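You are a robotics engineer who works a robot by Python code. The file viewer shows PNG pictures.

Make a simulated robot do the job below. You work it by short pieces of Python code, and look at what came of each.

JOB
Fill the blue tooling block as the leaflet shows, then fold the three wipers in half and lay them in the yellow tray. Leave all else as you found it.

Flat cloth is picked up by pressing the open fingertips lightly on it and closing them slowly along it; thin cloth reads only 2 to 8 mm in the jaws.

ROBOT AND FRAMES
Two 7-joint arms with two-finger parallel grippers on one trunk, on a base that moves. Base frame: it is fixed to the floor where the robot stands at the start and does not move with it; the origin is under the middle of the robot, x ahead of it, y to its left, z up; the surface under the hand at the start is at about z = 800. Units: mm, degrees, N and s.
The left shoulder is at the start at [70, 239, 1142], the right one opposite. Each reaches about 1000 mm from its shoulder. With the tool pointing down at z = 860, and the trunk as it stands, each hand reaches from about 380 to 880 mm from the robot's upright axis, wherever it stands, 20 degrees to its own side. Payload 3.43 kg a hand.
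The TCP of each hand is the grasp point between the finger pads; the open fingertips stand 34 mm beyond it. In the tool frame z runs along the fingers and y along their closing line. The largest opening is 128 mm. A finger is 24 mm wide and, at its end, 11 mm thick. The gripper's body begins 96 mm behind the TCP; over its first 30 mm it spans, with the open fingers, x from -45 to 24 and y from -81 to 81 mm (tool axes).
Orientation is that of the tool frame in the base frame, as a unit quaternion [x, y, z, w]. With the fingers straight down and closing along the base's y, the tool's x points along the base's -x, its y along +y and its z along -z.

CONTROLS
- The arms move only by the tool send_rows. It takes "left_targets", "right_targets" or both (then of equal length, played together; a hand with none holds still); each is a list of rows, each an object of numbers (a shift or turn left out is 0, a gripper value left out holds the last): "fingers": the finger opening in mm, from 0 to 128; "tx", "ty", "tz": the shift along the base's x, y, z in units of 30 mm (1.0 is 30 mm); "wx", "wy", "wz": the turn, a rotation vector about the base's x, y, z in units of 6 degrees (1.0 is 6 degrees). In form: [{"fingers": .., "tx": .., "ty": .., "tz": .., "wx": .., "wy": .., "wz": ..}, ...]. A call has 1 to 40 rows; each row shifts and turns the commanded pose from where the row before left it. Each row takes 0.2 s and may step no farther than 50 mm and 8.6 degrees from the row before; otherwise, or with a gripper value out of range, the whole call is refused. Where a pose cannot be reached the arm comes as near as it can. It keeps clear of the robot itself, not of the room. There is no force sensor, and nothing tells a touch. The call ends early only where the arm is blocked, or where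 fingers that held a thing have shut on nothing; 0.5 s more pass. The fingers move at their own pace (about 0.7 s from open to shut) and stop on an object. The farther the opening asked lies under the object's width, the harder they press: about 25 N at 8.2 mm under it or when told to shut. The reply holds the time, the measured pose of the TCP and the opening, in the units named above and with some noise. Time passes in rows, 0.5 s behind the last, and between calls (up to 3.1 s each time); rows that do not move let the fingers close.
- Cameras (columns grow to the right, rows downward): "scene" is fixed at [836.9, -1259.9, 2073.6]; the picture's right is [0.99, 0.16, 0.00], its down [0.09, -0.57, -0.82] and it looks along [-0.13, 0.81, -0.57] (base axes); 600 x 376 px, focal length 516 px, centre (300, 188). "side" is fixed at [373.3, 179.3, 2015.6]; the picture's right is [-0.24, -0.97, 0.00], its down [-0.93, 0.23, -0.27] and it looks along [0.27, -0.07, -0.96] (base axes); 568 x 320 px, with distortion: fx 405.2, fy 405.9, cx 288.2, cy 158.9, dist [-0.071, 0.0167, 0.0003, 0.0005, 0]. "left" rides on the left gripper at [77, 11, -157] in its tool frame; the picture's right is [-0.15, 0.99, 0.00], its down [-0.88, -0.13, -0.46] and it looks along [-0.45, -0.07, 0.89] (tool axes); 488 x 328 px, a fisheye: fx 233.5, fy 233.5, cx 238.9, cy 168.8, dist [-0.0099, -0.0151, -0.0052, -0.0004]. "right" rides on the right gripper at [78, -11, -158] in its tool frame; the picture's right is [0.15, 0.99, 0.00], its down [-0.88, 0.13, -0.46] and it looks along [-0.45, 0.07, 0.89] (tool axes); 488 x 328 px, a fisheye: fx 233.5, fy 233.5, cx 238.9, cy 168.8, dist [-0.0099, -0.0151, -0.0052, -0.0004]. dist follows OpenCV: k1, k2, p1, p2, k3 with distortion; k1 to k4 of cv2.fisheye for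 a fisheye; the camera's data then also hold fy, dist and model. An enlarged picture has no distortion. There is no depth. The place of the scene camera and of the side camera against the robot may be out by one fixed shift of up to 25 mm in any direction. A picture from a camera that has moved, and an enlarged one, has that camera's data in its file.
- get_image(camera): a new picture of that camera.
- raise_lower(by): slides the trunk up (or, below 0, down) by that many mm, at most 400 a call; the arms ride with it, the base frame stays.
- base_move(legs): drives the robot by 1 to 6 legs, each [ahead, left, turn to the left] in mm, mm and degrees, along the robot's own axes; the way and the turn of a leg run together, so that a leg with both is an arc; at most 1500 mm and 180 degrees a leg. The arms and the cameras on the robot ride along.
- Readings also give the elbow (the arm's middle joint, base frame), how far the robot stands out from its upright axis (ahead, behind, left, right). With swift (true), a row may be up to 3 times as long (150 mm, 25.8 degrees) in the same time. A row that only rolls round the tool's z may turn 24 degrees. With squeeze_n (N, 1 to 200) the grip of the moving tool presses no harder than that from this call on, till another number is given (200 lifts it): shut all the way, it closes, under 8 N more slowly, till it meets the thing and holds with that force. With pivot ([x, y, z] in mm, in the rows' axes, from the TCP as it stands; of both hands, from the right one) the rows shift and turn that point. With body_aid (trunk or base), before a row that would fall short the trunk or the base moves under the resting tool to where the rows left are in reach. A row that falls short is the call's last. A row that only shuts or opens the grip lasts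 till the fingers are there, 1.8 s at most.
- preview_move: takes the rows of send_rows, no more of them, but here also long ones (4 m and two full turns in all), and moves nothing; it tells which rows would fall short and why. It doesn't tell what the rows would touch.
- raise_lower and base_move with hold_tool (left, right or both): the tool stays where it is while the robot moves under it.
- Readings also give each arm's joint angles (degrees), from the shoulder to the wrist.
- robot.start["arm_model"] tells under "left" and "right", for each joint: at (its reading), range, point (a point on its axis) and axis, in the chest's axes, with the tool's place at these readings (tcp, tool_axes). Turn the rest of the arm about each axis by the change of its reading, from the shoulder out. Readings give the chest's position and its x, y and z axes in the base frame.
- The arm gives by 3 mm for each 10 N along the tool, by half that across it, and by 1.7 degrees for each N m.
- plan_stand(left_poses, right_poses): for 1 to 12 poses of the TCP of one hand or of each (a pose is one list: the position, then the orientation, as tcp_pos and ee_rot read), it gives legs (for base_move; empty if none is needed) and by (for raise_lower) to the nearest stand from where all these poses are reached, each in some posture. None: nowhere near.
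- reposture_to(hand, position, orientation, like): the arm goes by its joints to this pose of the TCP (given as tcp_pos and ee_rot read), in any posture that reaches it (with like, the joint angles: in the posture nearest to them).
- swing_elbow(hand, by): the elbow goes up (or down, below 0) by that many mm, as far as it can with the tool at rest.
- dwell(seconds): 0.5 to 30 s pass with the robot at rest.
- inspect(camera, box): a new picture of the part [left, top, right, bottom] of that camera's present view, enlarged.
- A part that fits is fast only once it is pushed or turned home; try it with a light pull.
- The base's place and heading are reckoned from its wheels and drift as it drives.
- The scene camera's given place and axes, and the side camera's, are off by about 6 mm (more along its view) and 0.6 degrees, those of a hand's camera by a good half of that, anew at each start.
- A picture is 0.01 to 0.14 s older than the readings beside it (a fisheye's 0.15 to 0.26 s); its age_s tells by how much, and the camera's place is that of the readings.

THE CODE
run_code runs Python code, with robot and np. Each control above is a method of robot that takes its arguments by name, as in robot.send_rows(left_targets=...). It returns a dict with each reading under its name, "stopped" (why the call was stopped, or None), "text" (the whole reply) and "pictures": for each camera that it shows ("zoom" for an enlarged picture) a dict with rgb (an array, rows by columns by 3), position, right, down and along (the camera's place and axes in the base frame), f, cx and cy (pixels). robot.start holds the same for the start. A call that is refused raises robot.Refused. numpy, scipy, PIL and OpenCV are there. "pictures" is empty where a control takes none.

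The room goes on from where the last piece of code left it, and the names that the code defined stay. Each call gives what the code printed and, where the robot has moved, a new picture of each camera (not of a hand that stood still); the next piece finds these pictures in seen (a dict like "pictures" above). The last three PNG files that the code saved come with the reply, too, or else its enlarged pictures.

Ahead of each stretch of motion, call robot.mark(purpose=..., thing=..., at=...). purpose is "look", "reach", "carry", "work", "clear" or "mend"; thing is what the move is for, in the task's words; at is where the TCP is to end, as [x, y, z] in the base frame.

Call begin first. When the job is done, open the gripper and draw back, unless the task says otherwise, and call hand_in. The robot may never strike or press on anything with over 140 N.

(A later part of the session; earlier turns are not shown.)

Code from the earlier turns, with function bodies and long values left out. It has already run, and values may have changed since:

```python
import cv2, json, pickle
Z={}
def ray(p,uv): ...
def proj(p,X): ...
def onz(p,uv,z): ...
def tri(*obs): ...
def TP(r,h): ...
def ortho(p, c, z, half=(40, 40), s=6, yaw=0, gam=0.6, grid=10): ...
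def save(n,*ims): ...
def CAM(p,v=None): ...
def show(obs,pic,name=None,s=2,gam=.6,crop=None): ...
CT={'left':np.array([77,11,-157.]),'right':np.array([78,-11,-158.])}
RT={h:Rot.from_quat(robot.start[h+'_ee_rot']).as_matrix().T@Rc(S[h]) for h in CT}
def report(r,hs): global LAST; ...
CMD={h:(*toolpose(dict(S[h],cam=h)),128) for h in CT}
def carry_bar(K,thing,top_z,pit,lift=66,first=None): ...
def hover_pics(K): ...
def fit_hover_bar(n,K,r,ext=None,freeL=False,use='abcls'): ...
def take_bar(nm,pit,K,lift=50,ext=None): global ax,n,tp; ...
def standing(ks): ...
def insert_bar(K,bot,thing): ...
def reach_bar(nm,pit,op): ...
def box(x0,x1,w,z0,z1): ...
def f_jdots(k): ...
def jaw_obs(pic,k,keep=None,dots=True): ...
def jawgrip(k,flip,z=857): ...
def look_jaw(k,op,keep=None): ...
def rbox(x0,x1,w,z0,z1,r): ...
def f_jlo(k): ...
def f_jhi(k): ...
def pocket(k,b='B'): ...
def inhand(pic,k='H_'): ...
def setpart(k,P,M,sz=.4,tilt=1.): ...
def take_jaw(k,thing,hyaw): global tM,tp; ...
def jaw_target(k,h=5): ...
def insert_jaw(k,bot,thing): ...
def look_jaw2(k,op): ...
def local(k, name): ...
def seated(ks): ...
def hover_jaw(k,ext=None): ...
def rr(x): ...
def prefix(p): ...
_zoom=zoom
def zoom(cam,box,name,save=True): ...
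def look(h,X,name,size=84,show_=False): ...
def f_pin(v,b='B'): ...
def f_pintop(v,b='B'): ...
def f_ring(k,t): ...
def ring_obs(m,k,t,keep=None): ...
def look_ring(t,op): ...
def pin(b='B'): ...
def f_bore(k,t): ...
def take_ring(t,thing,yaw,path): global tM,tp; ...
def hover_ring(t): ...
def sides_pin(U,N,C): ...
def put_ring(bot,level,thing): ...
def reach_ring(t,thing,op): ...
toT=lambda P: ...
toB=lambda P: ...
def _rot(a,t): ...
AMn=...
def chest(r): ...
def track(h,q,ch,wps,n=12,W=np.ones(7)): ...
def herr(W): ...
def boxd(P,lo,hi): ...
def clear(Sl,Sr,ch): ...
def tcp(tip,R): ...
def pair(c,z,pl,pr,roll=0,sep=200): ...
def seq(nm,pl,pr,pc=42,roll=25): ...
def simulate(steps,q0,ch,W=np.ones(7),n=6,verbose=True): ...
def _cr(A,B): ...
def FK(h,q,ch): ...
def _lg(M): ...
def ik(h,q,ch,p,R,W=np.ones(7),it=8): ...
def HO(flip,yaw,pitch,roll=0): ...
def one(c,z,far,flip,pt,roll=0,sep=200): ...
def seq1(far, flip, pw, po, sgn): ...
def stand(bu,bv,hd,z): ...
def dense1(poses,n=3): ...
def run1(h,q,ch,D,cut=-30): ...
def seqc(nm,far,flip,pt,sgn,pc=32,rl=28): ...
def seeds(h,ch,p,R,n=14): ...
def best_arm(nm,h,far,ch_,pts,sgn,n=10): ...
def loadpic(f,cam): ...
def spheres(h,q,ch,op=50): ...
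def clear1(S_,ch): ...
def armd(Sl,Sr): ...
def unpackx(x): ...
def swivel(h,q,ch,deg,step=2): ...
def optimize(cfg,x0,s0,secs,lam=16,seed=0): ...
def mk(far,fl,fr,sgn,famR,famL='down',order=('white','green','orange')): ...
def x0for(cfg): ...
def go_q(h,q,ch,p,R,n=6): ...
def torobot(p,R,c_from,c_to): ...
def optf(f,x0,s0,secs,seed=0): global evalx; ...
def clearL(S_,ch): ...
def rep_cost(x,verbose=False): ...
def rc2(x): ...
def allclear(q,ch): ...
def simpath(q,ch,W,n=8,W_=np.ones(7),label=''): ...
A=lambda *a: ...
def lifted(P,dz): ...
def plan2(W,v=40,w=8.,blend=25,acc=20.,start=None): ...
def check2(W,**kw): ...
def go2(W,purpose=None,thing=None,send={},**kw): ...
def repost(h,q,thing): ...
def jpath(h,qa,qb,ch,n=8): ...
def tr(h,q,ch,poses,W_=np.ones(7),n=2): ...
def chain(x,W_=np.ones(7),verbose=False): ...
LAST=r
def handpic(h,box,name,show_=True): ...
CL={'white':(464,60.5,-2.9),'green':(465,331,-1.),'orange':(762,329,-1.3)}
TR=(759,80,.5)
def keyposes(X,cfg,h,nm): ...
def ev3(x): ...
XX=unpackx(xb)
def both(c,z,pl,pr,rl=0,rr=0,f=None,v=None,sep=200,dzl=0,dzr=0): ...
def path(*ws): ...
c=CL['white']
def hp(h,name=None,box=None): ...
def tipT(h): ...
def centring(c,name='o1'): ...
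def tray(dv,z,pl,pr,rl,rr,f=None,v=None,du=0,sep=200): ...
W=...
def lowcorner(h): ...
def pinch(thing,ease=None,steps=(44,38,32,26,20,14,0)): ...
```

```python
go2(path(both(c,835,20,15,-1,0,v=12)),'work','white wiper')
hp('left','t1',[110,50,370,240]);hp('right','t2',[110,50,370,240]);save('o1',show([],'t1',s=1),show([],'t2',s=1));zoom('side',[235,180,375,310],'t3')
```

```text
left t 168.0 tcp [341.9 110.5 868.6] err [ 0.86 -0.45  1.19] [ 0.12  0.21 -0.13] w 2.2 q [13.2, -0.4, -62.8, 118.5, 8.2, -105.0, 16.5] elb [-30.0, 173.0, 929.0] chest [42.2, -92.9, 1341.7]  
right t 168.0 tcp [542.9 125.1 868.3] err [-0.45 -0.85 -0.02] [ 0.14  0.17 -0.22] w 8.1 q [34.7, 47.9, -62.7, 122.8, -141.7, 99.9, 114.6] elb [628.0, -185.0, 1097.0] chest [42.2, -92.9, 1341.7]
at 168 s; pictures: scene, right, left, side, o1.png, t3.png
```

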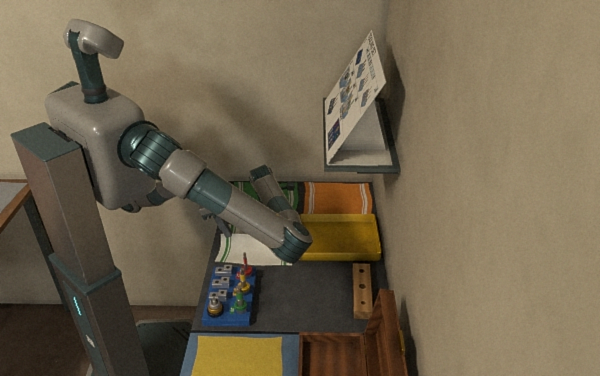

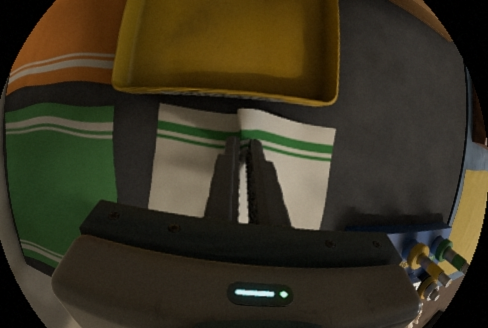

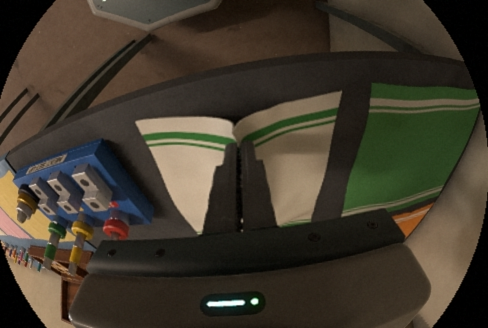

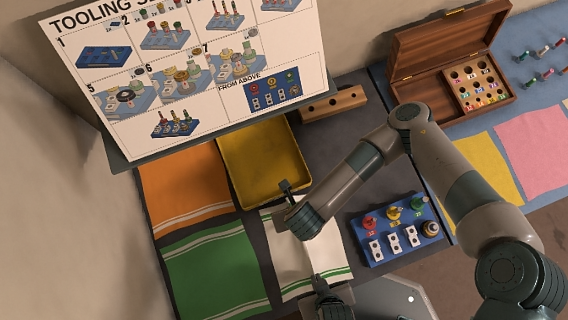

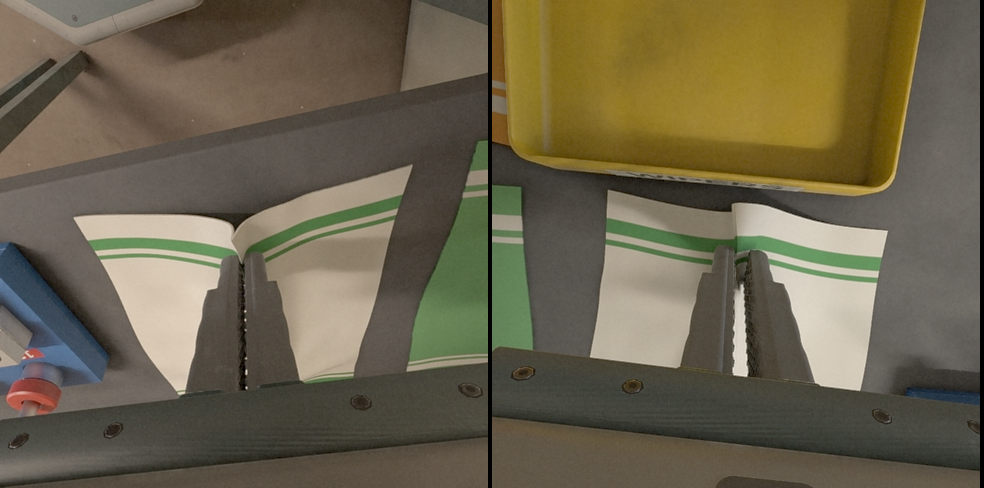

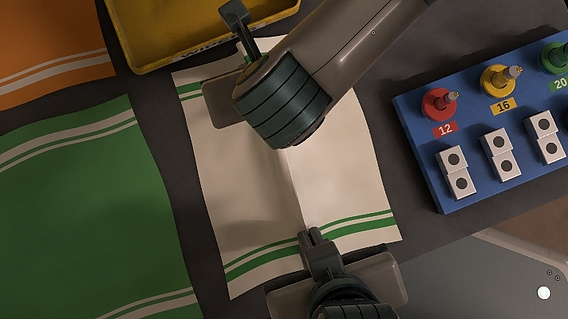

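```python
import inspect as _i
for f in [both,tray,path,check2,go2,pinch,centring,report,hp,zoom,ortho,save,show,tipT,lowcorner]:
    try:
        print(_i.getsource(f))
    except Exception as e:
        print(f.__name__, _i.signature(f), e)
print(CMD)
print(CL,TR)
zoom('side',[130,110,380,320],'s0')
zoom('scene',[200,170,400,295],'c0')
```

```text
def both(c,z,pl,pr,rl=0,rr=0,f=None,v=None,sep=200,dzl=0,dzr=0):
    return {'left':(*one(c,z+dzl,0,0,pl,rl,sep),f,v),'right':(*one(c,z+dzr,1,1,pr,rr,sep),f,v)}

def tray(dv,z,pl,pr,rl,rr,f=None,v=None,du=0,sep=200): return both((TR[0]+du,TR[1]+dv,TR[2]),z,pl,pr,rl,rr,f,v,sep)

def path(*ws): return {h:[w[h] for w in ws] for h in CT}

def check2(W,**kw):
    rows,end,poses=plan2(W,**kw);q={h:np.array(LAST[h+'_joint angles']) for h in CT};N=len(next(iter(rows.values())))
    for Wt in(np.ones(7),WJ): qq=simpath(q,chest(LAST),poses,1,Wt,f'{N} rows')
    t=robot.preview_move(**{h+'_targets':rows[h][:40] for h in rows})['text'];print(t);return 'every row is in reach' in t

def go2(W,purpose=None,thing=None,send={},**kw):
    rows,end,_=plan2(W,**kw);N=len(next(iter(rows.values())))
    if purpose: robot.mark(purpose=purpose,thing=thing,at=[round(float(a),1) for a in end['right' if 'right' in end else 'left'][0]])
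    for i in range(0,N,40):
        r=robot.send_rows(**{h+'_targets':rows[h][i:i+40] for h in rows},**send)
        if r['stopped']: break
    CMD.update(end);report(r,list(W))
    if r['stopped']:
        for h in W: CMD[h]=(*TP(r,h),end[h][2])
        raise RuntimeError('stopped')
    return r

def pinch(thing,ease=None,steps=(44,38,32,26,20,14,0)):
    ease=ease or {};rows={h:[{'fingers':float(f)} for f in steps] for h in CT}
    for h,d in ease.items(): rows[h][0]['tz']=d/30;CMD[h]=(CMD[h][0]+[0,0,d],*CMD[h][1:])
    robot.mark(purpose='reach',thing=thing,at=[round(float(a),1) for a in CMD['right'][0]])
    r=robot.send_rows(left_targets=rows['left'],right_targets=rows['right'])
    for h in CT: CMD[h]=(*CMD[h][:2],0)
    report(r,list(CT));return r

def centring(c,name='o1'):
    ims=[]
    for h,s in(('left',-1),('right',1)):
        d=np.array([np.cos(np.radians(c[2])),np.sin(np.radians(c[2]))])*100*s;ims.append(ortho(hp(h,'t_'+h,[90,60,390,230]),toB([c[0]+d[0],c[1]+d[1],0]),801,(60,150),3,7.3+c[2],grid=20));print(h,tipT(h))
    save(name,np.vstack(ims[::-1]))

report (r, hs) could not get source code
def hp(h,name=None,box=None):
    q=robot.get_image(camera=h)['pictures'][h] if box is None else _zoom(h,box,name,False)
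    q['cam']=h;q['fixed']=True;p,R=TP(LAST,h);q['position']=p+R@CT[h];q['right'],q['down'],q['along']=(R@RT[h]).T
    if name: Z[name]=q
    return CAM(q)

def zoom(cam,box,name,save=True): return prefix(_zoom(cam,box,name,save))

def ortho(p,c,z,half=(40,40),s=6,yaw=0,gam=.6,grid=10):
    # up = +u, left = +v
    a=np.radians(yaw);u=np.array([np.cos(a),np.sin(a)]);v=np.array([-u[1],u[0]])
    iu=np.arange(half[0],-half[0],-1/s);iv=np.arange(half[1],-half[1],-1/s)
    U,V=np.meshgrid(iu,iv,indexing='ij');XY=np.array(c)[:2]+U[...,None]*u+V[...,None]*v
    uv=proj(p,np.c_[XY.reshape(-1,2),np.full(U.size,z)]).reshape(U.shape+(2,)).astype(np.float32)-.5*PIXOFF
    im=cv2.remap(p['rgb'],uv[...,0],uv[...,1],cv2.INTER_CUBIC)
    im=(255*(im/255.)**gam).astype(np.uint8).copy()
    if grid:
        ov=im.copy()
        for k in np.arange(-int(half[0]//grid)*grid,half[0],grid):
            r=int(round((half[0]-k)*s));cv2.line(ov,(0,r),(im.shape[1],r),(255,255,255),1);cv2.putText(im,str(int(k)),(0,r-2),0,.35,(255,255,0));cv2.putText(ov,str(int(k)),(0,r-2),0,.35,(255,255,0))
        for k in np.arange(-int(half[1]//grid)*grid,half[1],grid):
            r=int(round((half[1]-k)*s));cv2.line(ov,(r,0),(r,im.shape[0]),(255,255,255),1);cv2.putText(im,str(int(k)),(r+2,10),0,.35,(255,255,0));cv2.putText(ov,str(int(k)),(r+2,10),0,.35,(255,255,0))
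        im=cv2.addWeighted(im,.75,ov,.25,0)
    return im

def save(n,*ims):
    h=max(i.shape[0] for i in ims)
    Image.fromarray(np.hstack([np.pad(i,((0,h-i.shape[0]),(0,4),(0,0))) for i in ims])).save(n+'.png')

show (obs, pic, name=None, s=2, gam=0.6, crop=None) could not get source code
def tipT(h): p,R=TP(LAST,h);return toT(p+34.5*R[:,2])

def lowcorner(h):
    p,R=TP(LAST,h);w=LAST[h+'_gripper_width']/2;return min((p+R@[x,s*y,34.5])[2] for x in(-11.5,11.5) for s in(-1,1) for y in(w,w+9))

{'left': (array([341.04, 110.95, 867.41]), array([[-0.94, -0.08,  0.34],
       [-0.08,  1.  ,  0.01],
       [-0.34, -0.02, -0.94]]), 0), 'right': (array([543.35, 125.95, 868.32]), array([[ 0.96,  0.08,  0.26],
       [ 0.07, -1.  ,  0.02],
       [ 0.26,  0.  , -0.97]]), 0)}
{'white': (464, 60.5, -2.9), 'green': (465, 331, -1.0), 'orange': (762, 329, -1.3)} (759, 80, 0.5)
at 168 s; pictures: s0.png, c0.png
```

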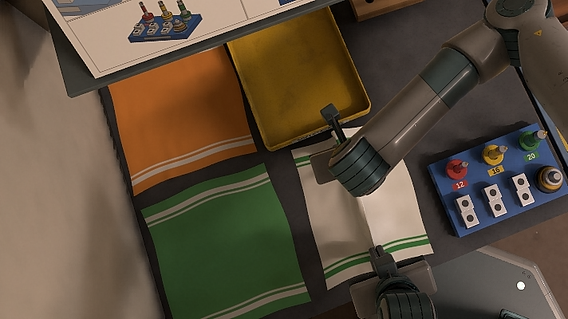

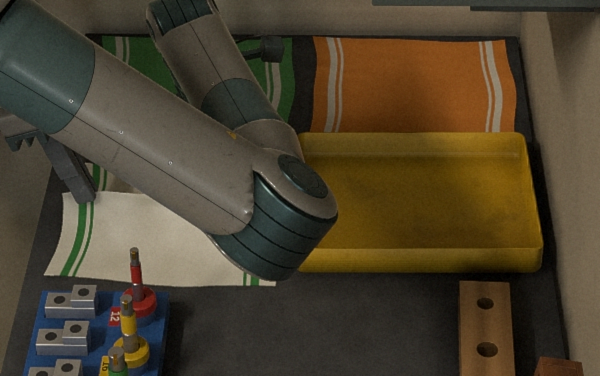

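```python
c=CL['white']
W=path(both(c,940,30,15,-4,2,v=25))
if check2(W):
    r=go2(W,'work','white wiper (lift by its middle to fold it in half)')
    zoom('side',[130,110,380,320],'s0')
    zoom('scene',[200,150,400,275],'c0')
```

```text
6 rows L [222. 367. 107.  71.  14.] R [229.  91. 106. 237. 135.] arms 88 err 0.1 jm 4 5 q [  15.   -2.  -59.  133.   11. -111.   18.] [  42.   50.  -57.  132. -131.  110.  117.]
6 rows L [222. 367. 107.  71.  14.] R [230.  92. 106. 237. 135.] arms 88 err 0.1 jm 4 5 q [  15.   -2.  -59.  133.   11. -111.   18.] [  42.   50.  -56.  132. -131.  110.  117.]
every row is in reach
left t 169.9 tcp [336.4 111.4 970.1] err [ 0.91 -0.65  0.29] [-0.1  -0.04 -0.15] w 2.2 q [14.5, -1.9, -59.2, 133.0, 10.5, -110.9, 17.8] elb [-15.0, 176.0, 934.0] chest [42.4, -92.9, 1343.1]  
right t 169.9 tcp [542.7 123.8 973.5] err [-0.74 -0.99  0.2 ] [-0.12 -0.02 -0.22] w 8.1 q [49.6, 52.5, -66.8, 132.9, -128.2, 105.1, 122.5] elb [667.9, -168.0, 1169.0] chest [42.4, -92.9, 1343.1]
at 171 s; pictures: scene, right, left, side, s0.png, c0.png
```

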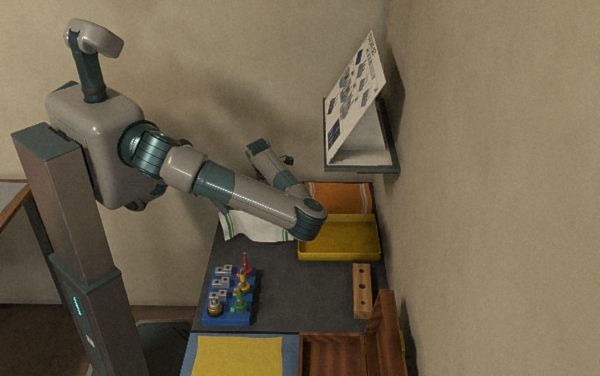

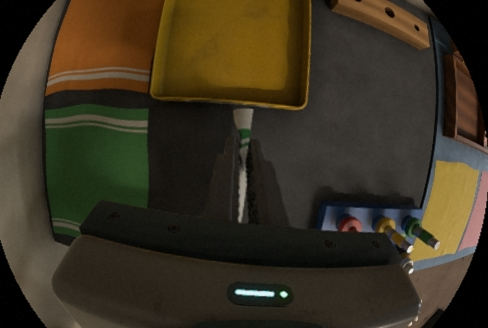

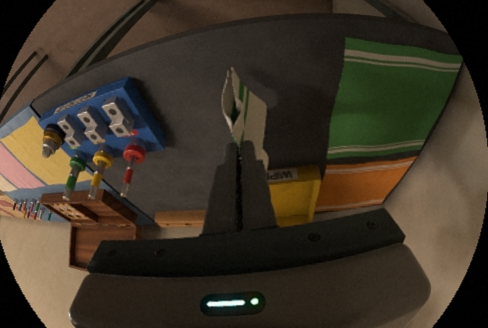

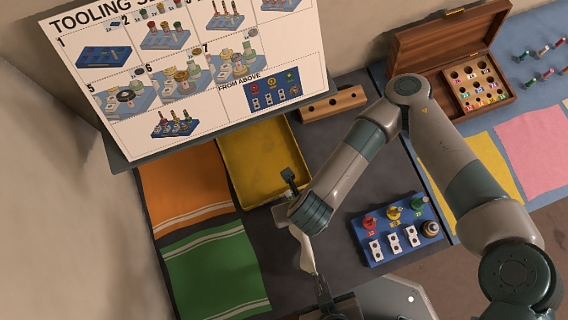

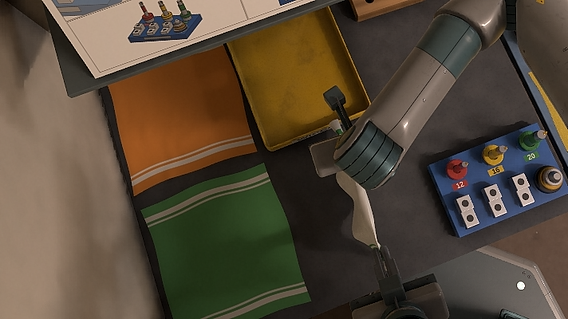

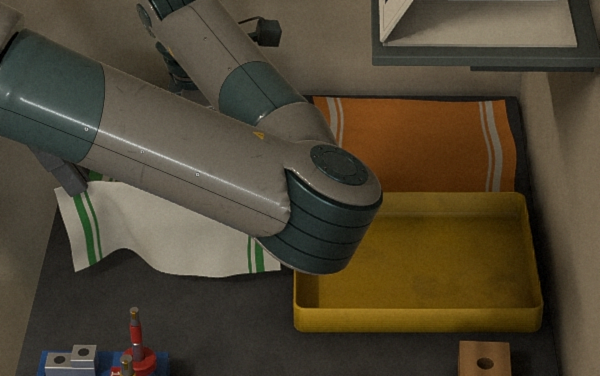

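```python
zoom('scene',[205,185,315,255],'c1')
zoom('side',[270,200,360,300],'s1')
pL=hp('left','hl',[170,40,330,200]); 
save('a',Z['hl']['rgb'])
print(tipT('left'),tipT('right'))
print(Z['c1']['rgb'].shape)
```

```text
[364.96  64.7  940.31] [563.02  54.44 940.2 ]
(376, 600, 3)
at 171 s; pictures: c1.png, s1.png, a.png
```

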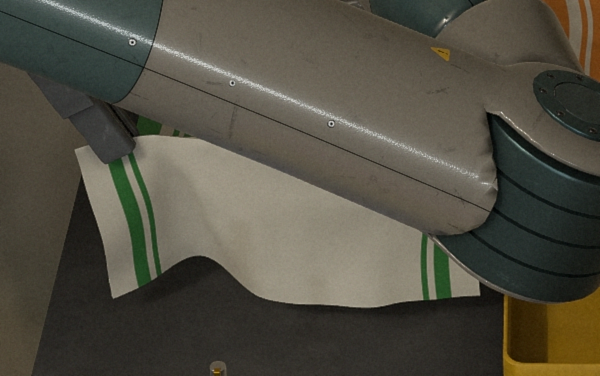

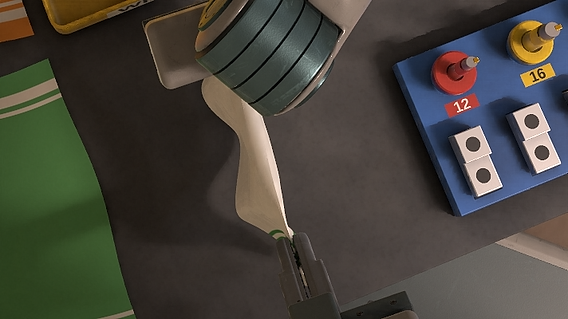

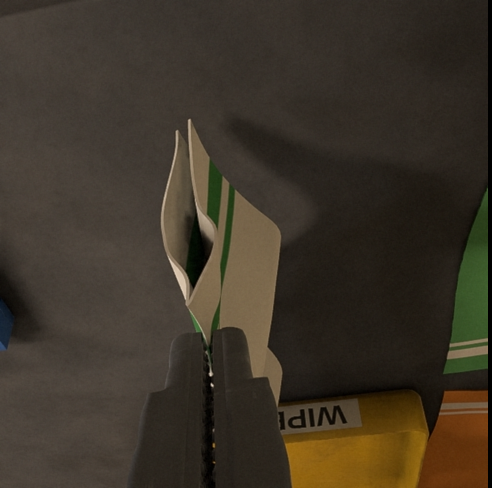

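```python
pc=CAM(Z['c1']);pl=CAM(Z['hl']);ps=CAM(Z['s1'])
for nm,o in {'near bottom':[(pc,(113,298)),(pl,(177,130))],'near top':[(pc,(76,149)),(pl,(190,303))],'wave':[(pc,(203,256)),(pl,(280,225))],'wave2':[(ps,(236,208)),(pl,(280,225))]}.items():
    X,e=tri(*o);print(nm,toT(X),e)
def onv(p,uv,v):
    d=toT(ray(p,uv)[0]);o=toT(p['position']);return o+d*(v-o[1])/d[1]
for uv in [(113,298),(76,149),(270,301),(380,307),(479,296)]:
    print(uv,onv(pc,uv,60),onv(pc,uv,66))
```

```text
near bottom [348.66  52.96 822.72] [0.59 0.59]
near top [333.35  63.87 940.91] [0.12 0.12]
wave [405.77  92.63 827.74] [1.39 1.39]
wave2 [409.55  94.04 825.13] [0.64 0.64]
(113, 298) [346.55  60.   816.08] [345.19  66.   810.84]
(76, 149) [334.34  60.   944.05] [332.94  66.   939.35]
(270, 301) [453.26  60.   814.62] [452.36  66.   809.38]
(380, 307) [527.77  60.   810.12] [527.18  66.   804.86]
(479, 296) [595.13  60.   820.72] [594.83  66.   815.5 ]
at 171 s; pictures: none, as the robot has not moved
```

```python
import time
print(tipT('left'),tipT('right'),LAST['left_gripper_width'],LAST['right_gripper_width'])
ch=chest(LAST);q0={h:np.array(LAST[h+'_joint angles']) for h in CT}
def sim2(q,ch,ws,n=5):
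    q=dict(q);W=path(*ws);D={h:dense1([FK(h,q[h],ch)[:2]]+[w[:2] for w in W[h]],n) for h in W};cm=np.full(11,1e9);em=0;jm={h:np.full(7,999.) for h in CT}
    for i in range(1,len(D['left'])):
        for h in W:
            q[h],e=ik(h,q[h],ch,np.array(D[h][i][0],float),D[h][i][1]);em=max(em,e);rg=AMn[h]['rg'];jm[h]=np.minimum(jm[h],np.minimum(q[h]-rg[:,0],rg[:,1]-q[h]))
        cm=np.minimum(cm,allclear(q,ch))
    return q,cm,em,jm
t0=time.time()
for a in [(53,47,-22,-2),(45,40,-22,-15),(40,35,-30,-25),(35,30,-35,-35),(35,30,-35,35),(40,40,-10,20),(35,25,-45,-45)]:
    q,cm,em,jm=sim2(q0,ch,[tray(-50,952,*a)])
    print(a,cm.round(0),round(em,1),q['left'].round(0),q['right'].round(0))
print(time.time()-t0)
```

```text
[364.96  64.7  940.31] [563.02  54.44 940.2 ] 2.2 8.1
(53, 47, -22, -2) [234. 176. 115.  92.  25. 125.  16. 175. 260. 182.  43.] 0.0 [ 21. -20. -50.  88.  13. -61.  17.] [  54.   60.  -74.  106. -158.   87.   98.]
(45, 40, -22, -15) [234. 157. 115.  94.  27. 102. -10. 177. 270. 195.  43.] 0.0 [ 25. -23. -47.  85.  17. -70.  16.] [  60.   55.  -76.   98. -149.   95.   86.]
(40, 35, -30, -25) [235. 152. 117.  98.  28.  84. -22. 178. 278. 196.  53.] 0.0 [ 28. -23. -43.  81.  27. -73.  15.] [  64.   50.  -79.   90. -144.  102.   79.]
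(35, 30, -35, -35) [235. 147. 118. 101.  29.  67. -27. 179. 286. 182.  63.] 0.1 [ 31. -23. -41.  76.  35. -75.  14.] [  67.   44.  -82.   80. -140.  107.   73.]
(35, 30, -35, 35) [235. 147. 118. 101.  29.  65.   3. 169. 261. 182.  84.] 0.1 [ 31. -23. -41.  76.  35. -75.  14.] [  38.   76.  -59.  105. -142.   39.  107.]
(40, 40, -10, 20) [233. 138. 114.  93.  30. 101.  15. 171. 258. 193.  61.] 0.0 [ 32. -23. -56.  82.  12. -77.  21.] [  44.   69.  -64.  109. -154.   64.  108.]
(35, 25, -45, -45) [234. 160. 119. 104.  28.  49. -22. 179. 294. 165.  75.] 0.2 [ 30. -23. -36.  73.  43. -73.  11.] [  69.   37.  -87.   67. -137.  111.   66.]
0.13567399978637695
at 171 s; pictures: none, as the robot has not moved
```

```python
for rr_ in (-30,-15,0,15,30,40,50):
    print(rr_,[ (pr,int(sim2(q0,ch,[tray(-50,955,42,pr,-25,rr_)])[1][6])) for pr in (15,20,25,30,35,40,47)])
for rl_ in (-45,-30,-15,0,15):
    o=[]
    for pl in (20,25,30,35,40,47):
        q,cm,em,jm=sim2(q0,ch,[tray(-50,955,pl,30,rl_,35)]);o.append((pl,round(em,1),int(cm[10]),int(jm['left'].min()),int(jm['left'].argmin()),int(cm[1])))
    print(rl_,o)
```

```text
-30 [(15, -48), (20, -44), (25, -38), (30, -30), (35, -21), (40, -12), (47, 0)]
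-15 [(15, -51), (20, -48), (25, -43), (30, -35), (35, -24), (40, -11), (47, 6)]
0 [(15, -47), (20, -45), (25, -38), (30, -32), (35, -20), (40, -6), (47, 15)]
15 [(15, -40), (20, -36), (25, -30), (30, -21), (35, -7), (40, 6), (47, 28)]
30 [(15, -23), (20, -18), (25, -14), (30, -6), (35, 6), (40, 23), (47, 37)]
40 [(15, -14), (20, -4), (25, 2), (30, 8), (35, 19), (40, 34), (47, 50)]
50 [(15, -2), (20, 5), (25, 16), (30, 29), (35, 38), (40, 49), (47, 55)]
-45 [(20, np.float64(0.1), 81, 0, 1, 106), (25, np.float64(0.2), 82, 0, 1, 128), (30, np.float64(0.1), 83, 0, 1, 144), (35, np.float64(0.1), 84, 0, 1, 157), (40, np.float64(0.1), 84, 0, 1, 168), (47, np.float64(0.1), 85, 0, 1, 182)]
-30 [(20, np.float64(0.1), 81, 0, 1, 89), (25, np.float64(0.2), 82, 0, 1, 112), (30, np.float64(0.1), 83, 0, 1, 129), (35, np.float64(0.1), 84, 0, 1, 139), (40, np.float64(0.1), 84, 0, 1, 149), (47, np.float64(0.1), 86, 0, 1, 165)]
-15 [(20, np.float64(0.1), 81, 0, 1, 79), (25, np.float64(0.1), 84, 0, 1, 103), (30, np.float64(0.1), 85, 0, 1, 116), (35, np.float64(0.1), 86, 0, 1, 127), (40, np.float64(0.1), 87, 0, 1, 138), (47, np.float64(0.1), 88, 0, 1, 155)]
0 [(20, np.float64(57.2), 77, 0, 1, 84), (25, np.float64(4.5), 80, 0, 1, 102), (30, np.float64(0.1), 87, 0, 1, 112), (35, np.float64(0.1), 89, 0, 1, 122), (40, np.float64(0.1), 91, 0, 1, 134), (47, np.float64(0.1), 92, 0, 1, 151)]
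15 [(20, np.float64(148.6), 60, 0, 1, 104), (25, np.float64(142.5), 67, 0, 1, 120), (30, np.float64(112.5), 76, 0, 1, 136), (35, np.float64(32.9), 85, 0, 1, 140), (40, np.float64(0.3), 89, 0, 1, 137), (47, np.float64(0.1), 97, 0, 1, 154)]
at 171 s; pictures: none, as the robot has not moved
```

```python
print(tipT('left'),tipT('right'),LAST['left_gripper_width'],LAST['right_gripper_width'])
def laypath(dz=0,du0=-8,du1=-2):
    return [tray(-62,925+dz,27,31,-24,36,du=du0,v=22),tray(-12,898+dz,26,30,-24,18,du=du0*.7+du1*.3,v=25),tray(35,858+dz,25,27,-24,-5,du=du0*.3+du1*.7,v=25),tray(60,825+dz,24,24,-24,-20,du=du1,v=20)]
A_=tray(-72,957,29,32,-22,43,du=-8)
q=q0
for w in [A_]+laypath()+[tray(68,872,35,33,-23,-20)]:
    q,cm,em,jm=sim2(q,ch,[w]);print(cm.round(0),round(em,1),q['left'].round(0),q['right'].round(0))
check2(path(A_,*laypath()))
```

```text
[364.96  64.7  940.31] [563.02  54.44 940.2 ] 2.2 8.1
[221. 123. 108.  96.  32.  80.  21. 163. 255. 168.  78.] 0.2 [ 40. -23. -55.  76.  33. -80.  25.] [  30.   81.  -58.  108. -159.   28.  127.]
[218. 128. 186. 139. 142.  76.  51. 247. 412. 152.  78.] 0.3 [ 40. -22. -54.  71.  36. -77.  21.] [  35.   76.  -61.  105. -151.   35.  115.]
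[194. 136. 191. 143. 141.  71.  26. 249. 396. 154.  81.] 0.2 [ 41. -20. -52.  66.  39. -75.  15.] [  47.   63.  -66.   98. -142.   60.   98.]
[179. 146. 217. 155. 115.  59.  14. 228. 354. 130.  67.] 0.3 [ 43. -18. -50.  57.  43. -71.   7.] [  57.   44.  -73.   78. -139.   80.   84.]
[176. 161. 241. 162.  83.  47.  10. 205. 315.  90.  64.] 0.2 [ 44. -19. -49.  48.  46. -67.   1.] [  61.   29.  -78.   53. -138.   85.   73.]
[163. 177. 253. 165.  90.  53.   5. 208. 319.  97.  49.] 0.2 [ 39. -13. -49.  67.  40. -65.   8.] [  63.   33.  -80.   65. -144.   90.   79.]
19 rows L [178. 131. 110.  76.  22.] R [ 46.  11. 148. 239.  90.] arms 64 err 0.2 jm 0 8 q [ 44. -19. -48.  48.  45. -67.   0.] [  61.   29.  -78.   53. -138.   85.   73.]
19 rows L [178. 131. 110.  75.  21.] R [ 46.  18. 148. 239.  90.] arms 64 err 0.2 jm 0 6 q [ 44. -19. -47.  48.  44. -68.   0.] [  60.   29.  -73.   53. -142.   86.   71.]
every row is in reach
at 171 s; pictures: scene, side
```

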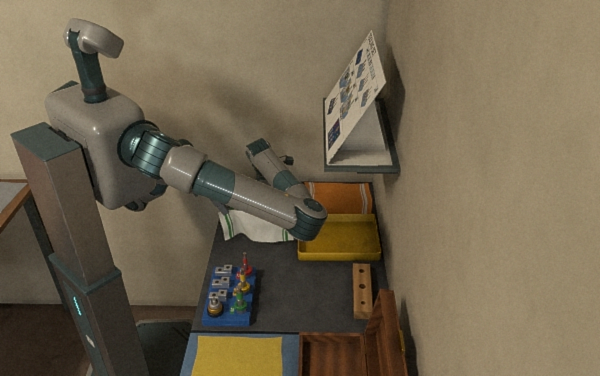

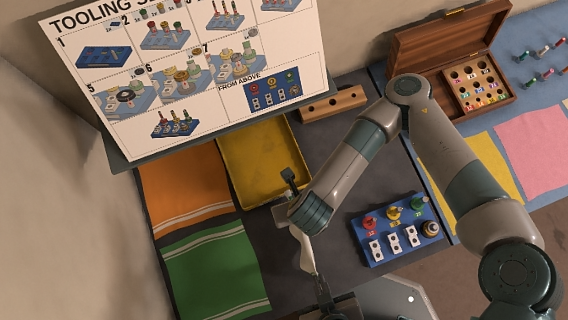

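```python
qA=sim2(q0,ch,[A_])[0]
def lay(dz=0,du0=-8,du1=-2,prs=(31,30,28,26),rrs=(36,20,0,-15),pls=(27,26,25,24),rl=-24,dv1=60):
    g=[(-62,925,0,22),(-12,898,.3,25),(35,858,.7,25),(dv1,825,1,20)]
    return [tray(dv,z+dz,pl,pr,rl,rr,du=du0+(du1-du0)*k,v=v) for (dv,z,k,v),pl,pr,rr in zip(g,pls,prs,rrs)]
for sw in (0,-5,-10,-15,5):
    q=dict(qA);q['right']=swivel('right',q['right'],ch,sw)
    eb=FK('right',q['right'],ch)[2][3]
    for rrs,prs in [((36,20,0,-15),(31,30,28,26)),((36,22,5,-8),(31,31,30,29))]:
        o=[]
        qq=q
        for w in lay(rrs=rrs,prs=prs)+[tray(62,868,33,36,-23,rrs[-1])]:
            qq,cm,em,jm=sim2(qq,ch,[w]);o.append((int(cm[6]),int(cm[5]),int(cm[10]),int(jm['right'].min())))
        print(sw,toT(eb).round(0),rrs,o)
```

```text
0 [ 607. -438. 1267.] (36, 20, 0, -15) [(50, 76, 78, 7), (27, 71, 81, 15), (19, 62, 71, 22), (14, 53, 58, 24), (6, 60, 32, 16)]
0 [ 607. -438. 1267.] (36, 22, 5, -8) [(50, 76, 78, 7), (32, 74, 80, 14), (28, 69, 71, 19), (25, 64, 52, 20), (21, 68, 39, 15)]
-5 [ 596. -445. 1244.] (36, 20, 0, -15) [(52, 76, 78, 11), (37, 71, 81, 17), (38, 62, 70, 18), (42, 53, 58, 16), (37, 60, 32, 8)]
-5 [ 596. -445. 1244.] (36, 22, 5, -8) [(52, 76, 78, 11), (43, 74, 80, 17), (45, 69, 71, 15), (54, 64, 52, 14), (51, 68, 39, 8)]
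-10 [ 586. -449. 1220.] (36, 20, 0, -15) [(53, 76, 78, 15), (44, 71, 81, 18), (47, 62, 70, 14), (57, 53, 58, 11), (54, 60, 32, 4)]
-10 [ 586. -449. 1220.] (36, 22, 5, -8) [(53, 76, 78, 15), (49, 74, 80, 17), (52, 69, 71, 13), (69, 64, 52, 9), (69, 68, 38, 4)]
-15 [ 575. -451. 1197.] (36, 20, 0, -15) [(54, 76, 78, 18), (46, 71, 81, 17), (48, 62, 70, 12), (67, 53, 59, 8), (65, 60, 32, 1)]
-15 [ 575. -451. 1197.] (36, 22, 5, -8) [(54, 76, 78, 18), (50, 74, 80, 16), (54, 69, 71, 10), (77, 64, 52, 7), (78, 69, 38, 2)]
5 [ 615. -430. 1287.] (36, 20, 0, -15) [(49, 76, 78, 1), (13, 71, 81, 12), (-17, 62, 72, 24), (-20, 53, 58, 32), (-18, 60, 32, 27)]
5 [ 615. -430. 1287.] (36, 22, 5, -8) [(49, 76, 78, 1), (19, 74, 80, 11), (-9, 69, 71, 20), (-12, 64, 53, 28), (-15, 68, 40, 25)]
at 171 s; pictures: none, as the robot has not moved
```

```python
c=CL['white']
mid=both((c[0]+25,c[1]-4,c[2]+.3),966,31,17,-6,6,v=25)
W=path(mid,tray(-72,957,29,32,-22,44,du=-8,v=32))
if check2(W,blend=15):
    r=go2(W,'carry','white wiper (folded) to the yellow tray',blend=15)
    zoom('side',[190,100,360,230],'s0')
    zoom('scene',[270,170,400,270],'c0')
```

```text
12 rows L [221. 123. 114.  73.  22.] R [ 80.  18. 148. 237. 166.] arms 78 err 0.2 jm 0 3 q [ 40. -23. -55.  76.  33. -80.  25.] [  29.   81.  -58.  107. -161.   27.  129.]
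12 rows L [221. 123. 114.  73.  22.] R [ 80.  18. 148. 237. 166.] arms 78 err 0.2 jm 0 1 q [ 40. -23. -55.  76.  33. -80.  25.] [  36.   81.  -66.  108. -163.   27.  132.]
every row is in reach
left t 174.0 tcp [627.5  98.1 984.9] err [ 0.78 -0.62 -0.08] [-0.04  0.08 -0.06] w 2.2 q [49.7, -18.0, -67.8, 76.8, 43.8, -72.8, 36.3] elb [189.0, 264.0, 1094.0] chest [44.1, -93.4, 1341.9]  
right t 174.0 tcp [827.   93.8 978.4] err [-0.62 -0.52  0.35] [-0.17 -0.06 -0.27] w 8.1 q [29.1, 81.6, -57.9, 108.9, -162.0, 28.2, 130.4] elb [656.0, -360.0, 1272.0] chest [44.1, -93.4, 1341.9]
at 174 s; pictures: scene, right, left, side, s0.png, c0.png
```

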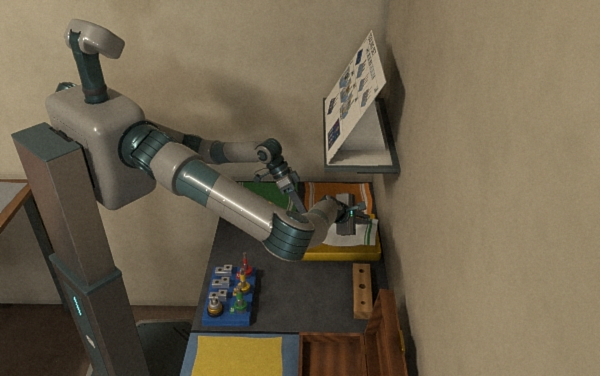

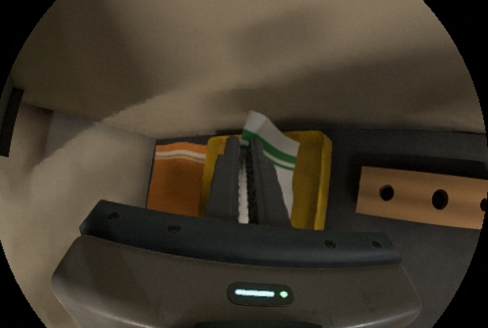

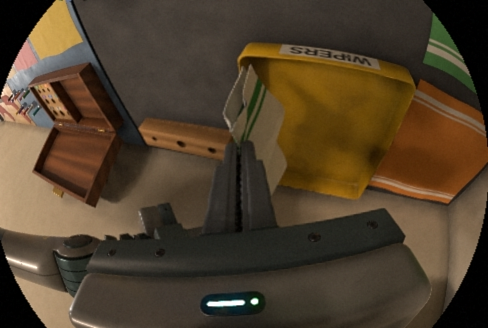

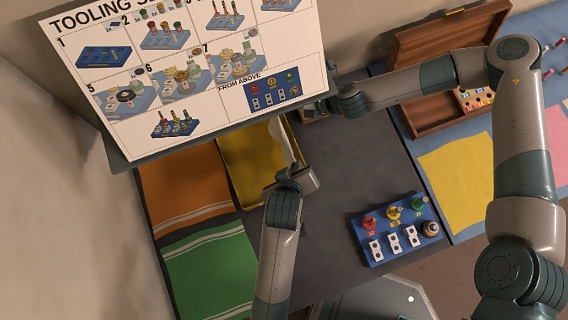

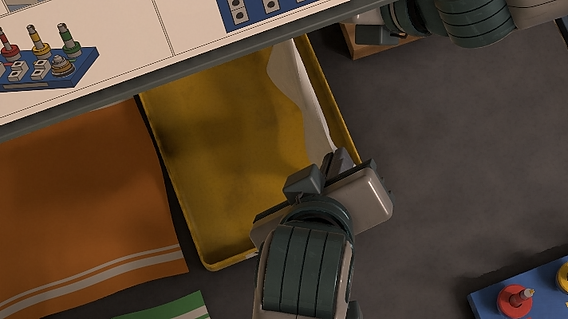

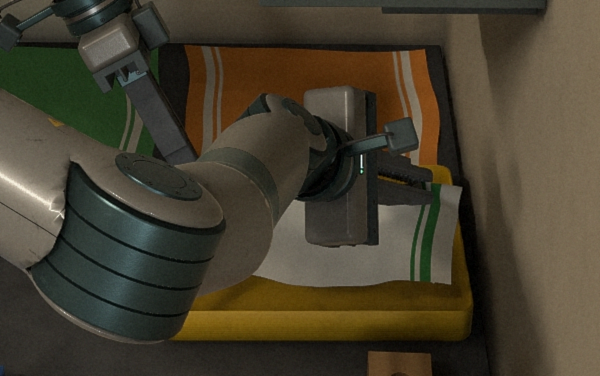

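```python
pL=hp('left','hl',[170,20,350,200]);pR=hp('right','hr',[170,70,350,250])
save('a',Z['hl']['rgb'],Z['hr']['rgb'])
pc=CAM(Z['c0']);ps=CAM(Z['s0'])
print(tipT('left'),tipT('right'))
for uv in [(451,285),(460,187),(350,286),(260,279)]:
    print(uv,onv(pc,uv,8).round(0),onv(pc,uv,18).round(0))
# tray overlay in both hand pictures
def trayline(p,im,z=834):
    im=im.copy();P=[(616,-28),(902,-28),(902,188),(616,188),(616,-28)]
    a=np.radians(TR[2]);pts=[]
    for (u0,v0),(u1,v1) in zip(P[:-1],P[1:]):
        for t in np.linspace(0,1,20):
            du,dv=u0+(u1-u0)*t-TR[0],v0+(v1-v0)*t-TR[1];pts.append(toB([TR[0]+du*np.cos(a)-dv*np.sin(a),TR[1]+du*np.sin(a)+dv*np.cos(a),z]))
    for x,y in proj(p,pts): 
        if abs(x)<5000 and abs(y)<5000: cv2.circle(im,(int(x),int(y)),1,(0,255,255),-1)
    return im
g=lambda im:(255*(im/255.)**.6).astype(np.uint8)
save('b',trayline(pL,g(pL['rgb'])),trayline(pR,g(pR['rgb'])))
save('c',trayline(pc,g(pc['rgb'])),trayline(ps,g(ps['rgb'])))
```

```text
[651.65   6.38 956.91] [850.43   8.29 957.3 ]
(451, 285) [884.   8. 843.] [886.  18. 834.]
(460, 187) [884.   8. 960.] [885.  18. 952.]
(350, 286) [791.   8. 841.] [791.  18. 832.]
(260, 279) [706.   8. 848.] [707.  18. 839.]
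at 174 s; pictures: a.png, b.png, c.png
```

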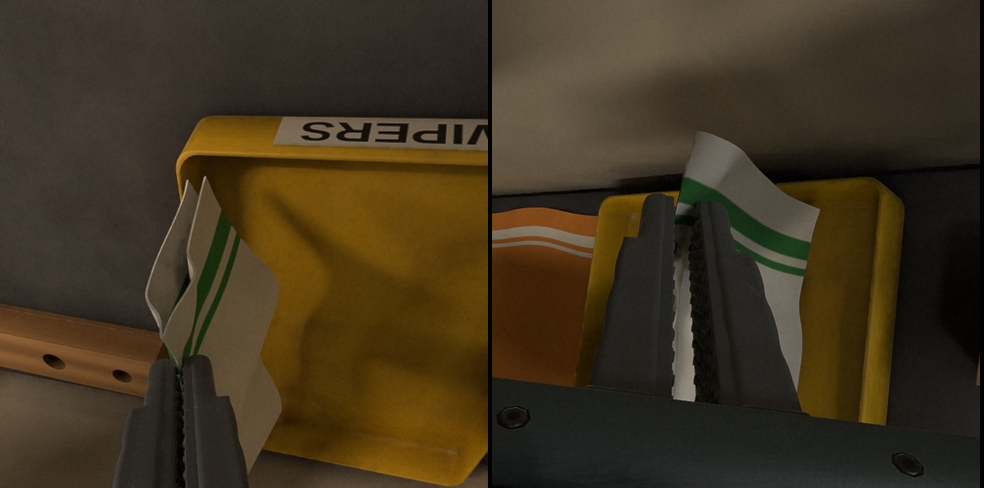

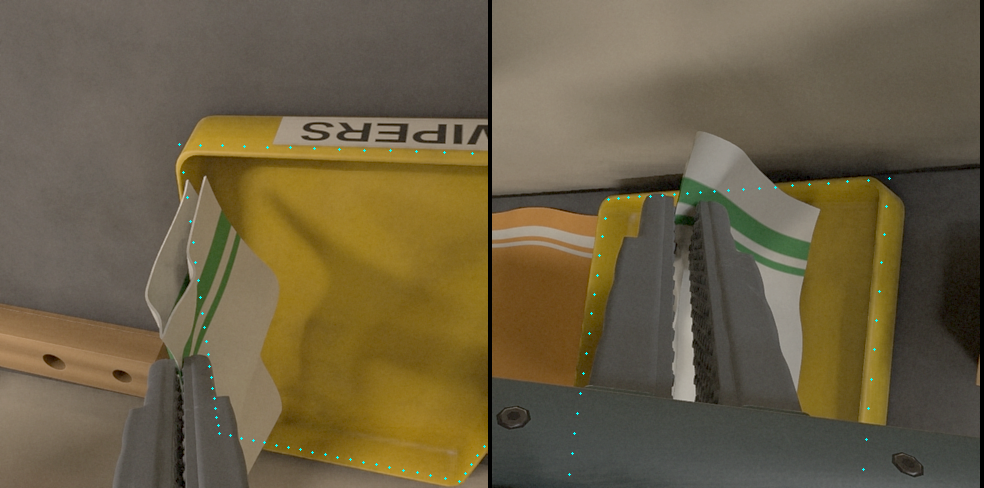

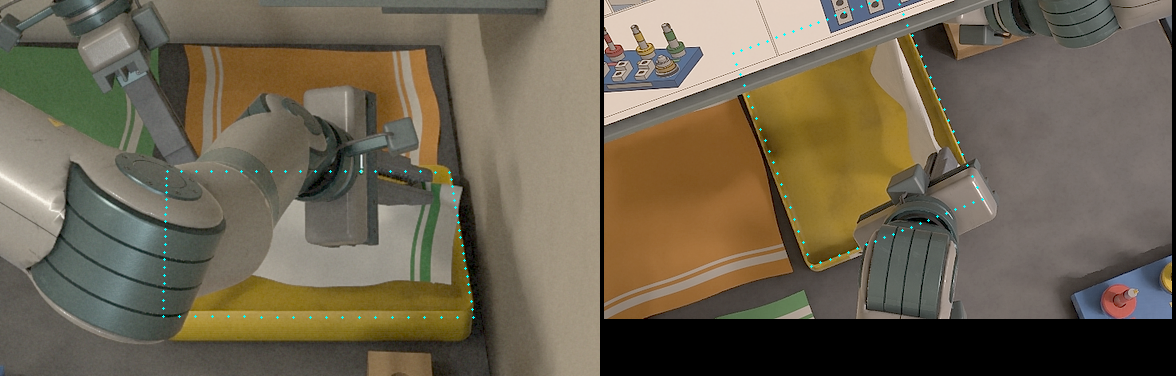

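```python
for uv in [(189,181),(205,176),(277,280),(261,355),(282,405)]:
    print(uv,toT(onz(pL,uv,838)).round(0),toT(onz(pL,uv,830)).round(0))
print('near top',toT(onz(pL,(163,335),958)).round(0))
print('rim near',[toT(onz(pL,uv,834)).round(0) for uv in [(200,156),(300,158),(450,164),(182,180),(181,195)]])
print('rim far',[toT(onz(pL,uv,834)).round(0) for uv in [(300,453),(440,481)]],[toT(onz(pR,uv,834)).round(0) for uv in [(120,199),(290,187),(370,182),(384,230),(378,380)]])
X,e=tri((pc,(451,285)),(pR,(327,210)));print('far bottom',toT(X),e)
X,e=tri((pc,(460,187)),(pR,(206,131)));print('far top',toT(X),e)
ch=chest(LAST);qA={h:np.array(LAST[h+'_joint angles']) for h in CT}
for sw in (0,-4,-6,-8):
    q=dict(qA);q['right']=swivel('right',q['right'],ch,sw)
    eb=FK('right',q['right'],ch)[2][3]
    for rrs,prs in [((36,20,0,-15),(31,30,28,26)),((36,22,5,-8),(31,31,30,29))]:
        o=[];qq=q
        for w in lay(rrs=rrs,prs=prs)+[tray(62,868,33,36,-23,rrs[-1])]:
            qq,cm,em,jm=sim2(qq,ch,[w]);o.append((int(cm[6]),int(cm[5]),int(cm[10]),int(jm['right'].min()),int(jm['left'].min())))
        print(sw,toT(eb).round(0),rrs,o)
```

```text
(189, 181) [634. -25. 838.] [639. -28. 830.]
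(205, 176) [631. -16. 838.] [636. -19. 830.]
(277, 280) [696.  25. 838.] [703.  23. 830.]
(261, 355) [769.  15. 838.] [778.  13. 830.]
(282, 405) [828.  33. 838.] [840.  32. 830.]
near top [621.   3. 958.]
rim near [array([622., -19., 834.]), array([621.,  32., 834.]), array([621., 100., 834.]), array([636., -31., 834.]), array([645., -32., 834.])]
rim far [array([908.,  53., 834.]), array([908., 176., 834.])] [array([901., 185., 834.]), array([902.,  37., 834.]), array([902., -12., 834.]), array([875., -22., 834.]), array([797., -27., 834.])]
far bottom [884.24   6.04 844.73] [0.11 0.11]
far top [882.01  -4.97 970.53] [0.31 0.31]
0 [ 607. -443. 1271.] (36, 20, 0, -15) [(51, 76, 77, 4, 5), (27, 71, 81, 15, 6), (19, 62, 71, 22, 8), (13, 53, 58, 24, 8), (5, 60, 32, 16, 9)]
0 [ 607. -443. 1271.] (36, 22, 5, -8) [(51, 76, 77, 4, 5), (32, 74, 80, 14, 6), (28, 69, 71, 19, 8), (24, 64, 52, 21, 8), (20, 68, 39, 15, 9)]
-4 [ 598. -449. 1252.] (36, 20, 0, -15) [(52, 76, 77, 8, 5), (36, 71, 81, 17, 6), (37, 62, 71, 18, 8), (38, 53, 58, 17, 8), (32, 60, 32, 9, 9)]
-4 [ 598. -449. 1252.] (36, 22, 5, -8) [(52, 76, 77, 8, 5), (41, 74, 80, 16, 6), (43, 69, 71, 16, 8), (51, 64, 52, 15, 8), (47, 68, 39, 9, 9)]
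-6 [ 594. -451. 1242.] (36, 20, 0, -15) [(52, 76, 77, 10, 5), (40, 71, 81, 18, 6), (42, 62, 70, 17, 8), (46, 53, 58, 15, 8), (41, 60, 32, 7, 9)]
-6 [ 594. -451. 1242.] (36, 22, 5, -8) [(52, 76, 77, 10, 5), (45, 74, 80, 17, 6), (48, 69, 71, 15, 8), (59, 64, 52, 12, 8), (56, 68, 38, 7, 9)]
-8 [ 590. -453. 1233.] (36, 20, 0, -15) [(53, 76, 77, 12, 5), (42, 71, 81, 18, 6), (45, 62, 70, 15, 8), (53, 53, 58, 13, 8), (48, 60, 32, 5, 9)]
-8 [ 590. -453. 1233.] (36, 22, 5, -8) [(53, 76, 77, 12, 5), (47, 74, 80, 17, 6), (51, 69, 71, 13, 8), (65, 64, 52, 11, 8), (63, 68, 38, 5, 9)]
at 174 s; pictures: none, as the robot has not moved
```

```python
robot.mark(purpose='carry',thing='white wiper into the yellow tray (elbow under the shelf)',at=[round(float(a),1) for a in CMD['right'][0]])
r=robot.swing_elbow(hand='right',by=-25);report(r,['left','right'])
def lay(dz=0,du0=-8,du1=2,prs=(32,31,30,28,27),rrs=(41,35,20,2,-12),pls=(28,27,26,25,24),rl=-24,dv1=62,dv0=-58):
    g=[(dv0,946,0.1,20),(dv0+8,925,.25,22),(-5,897,.5,25),(38,858,.8,25),(dv1,825,1,18)]
    return [tray(dv,z+dz,pl,pr,rl,rr,du=du0+(du1-du0)*k,v=v) for (dv,z,k,v),pl,pr,rr in zip(g,pls,prs,rrs)]
W=path(*lay())
ok=check2(W,blend=12)
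```

```text
left t 175.6 tcp [627.8  98.1 984.6] err [ 1.08 -0.62 -0.38] [-0.04  0.08 -0.06] w 2.2 q [49.7, -18.0, -67.8, 76.7, 43.8, -72.8, 36.2] elb [189.0, 264.0, 1094.0] chest [44.4, -93.6, 1342.2]  
right t 175.6 tcp [827.3  93.6 977.3] err [-0.32 -0.72 -0.75] [-0.27 -0.05 -0.3 ] w 8.1 q [16.3, 79.7, -42.7, 108.8, -157.9, 29.4, 123.8] elb [649.0, -366.0, 1255.0] chest [44.4, -93.6, 1342.2]  
11 rows L [141. 127. 191. 177.  83.] R [ 53.  37. 183. 317.  95.] arms 57 err 0.1 jm 6 9 q [ 50. -15. -63.  47.  59. -61.   5.] [  55.   34.  -67.   63. -146.   84.   75.]
11 rows L [142. 127. 191. 177.  83.] R [ 53.  43. 148. 300.  95.] arms 57 err 0.1 jm 6 8 q [ 50. -16. -62.  47.  58. -61.   5.] [  49.   31.  -53.   63. -156.   87.   69.]
every row is in reach
at 176 s; pictures: scene, side
```

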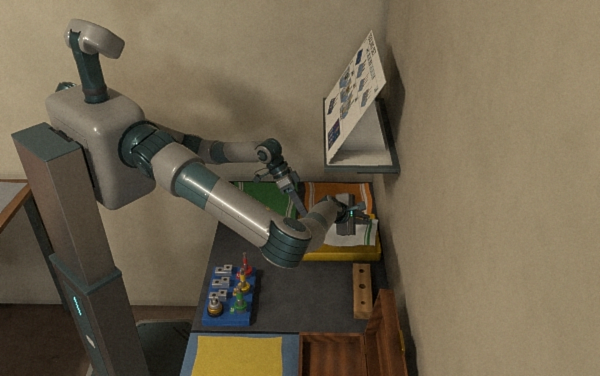

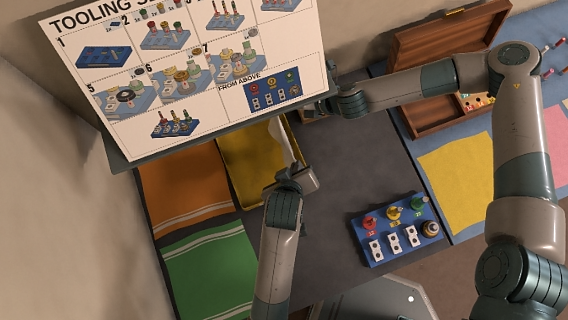

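```python
r=go2(W,'carry','white wiper (folded) into the yellow tray',blend=12)
zoom('side',[190,100,360,230],'s0')
zoom('scene',[270,170,400,270],'c0')
pL=hp('left','hl',[90,20,390,260]);pR=hp('right','hr',[120,60,420,300])
save('a',g(Z['hl']['rgb']),g(Z['hr']['rgb']))
print(tipT('left'),tipT('right'))
```

```text
left t 179.4 tcp [622.2 234.5 853.9] err [ 0.13 -0.27  0.11] [ 0.28 -0.37 -0.  ] w 2.2 q [49.2, -14.9, -62.4, 49.9, 57.1, -61.3, 6.7] elb [174.0, 283.0, 1089.0] chest [44.2, -91.1, 1342.2]  
right t 179.4 tcp [818.9 255.2 854.6] err [-0.58 -0.12 -0.47] [ 0.11 -0.17 -0.09] w 8.1 q [54.0, 34.4, -65.3, 65.2, -147.3, 84.6, 75.9] elb [629.0, -41.0, 1136.0] chest [44.2, -91.1, 1342.2]  
[661.3  140.96 825.16] [860.49 142.85 824.57]
at 179 s; pictures: scene, right, left, side, s0.png, c0.png, a.png
```

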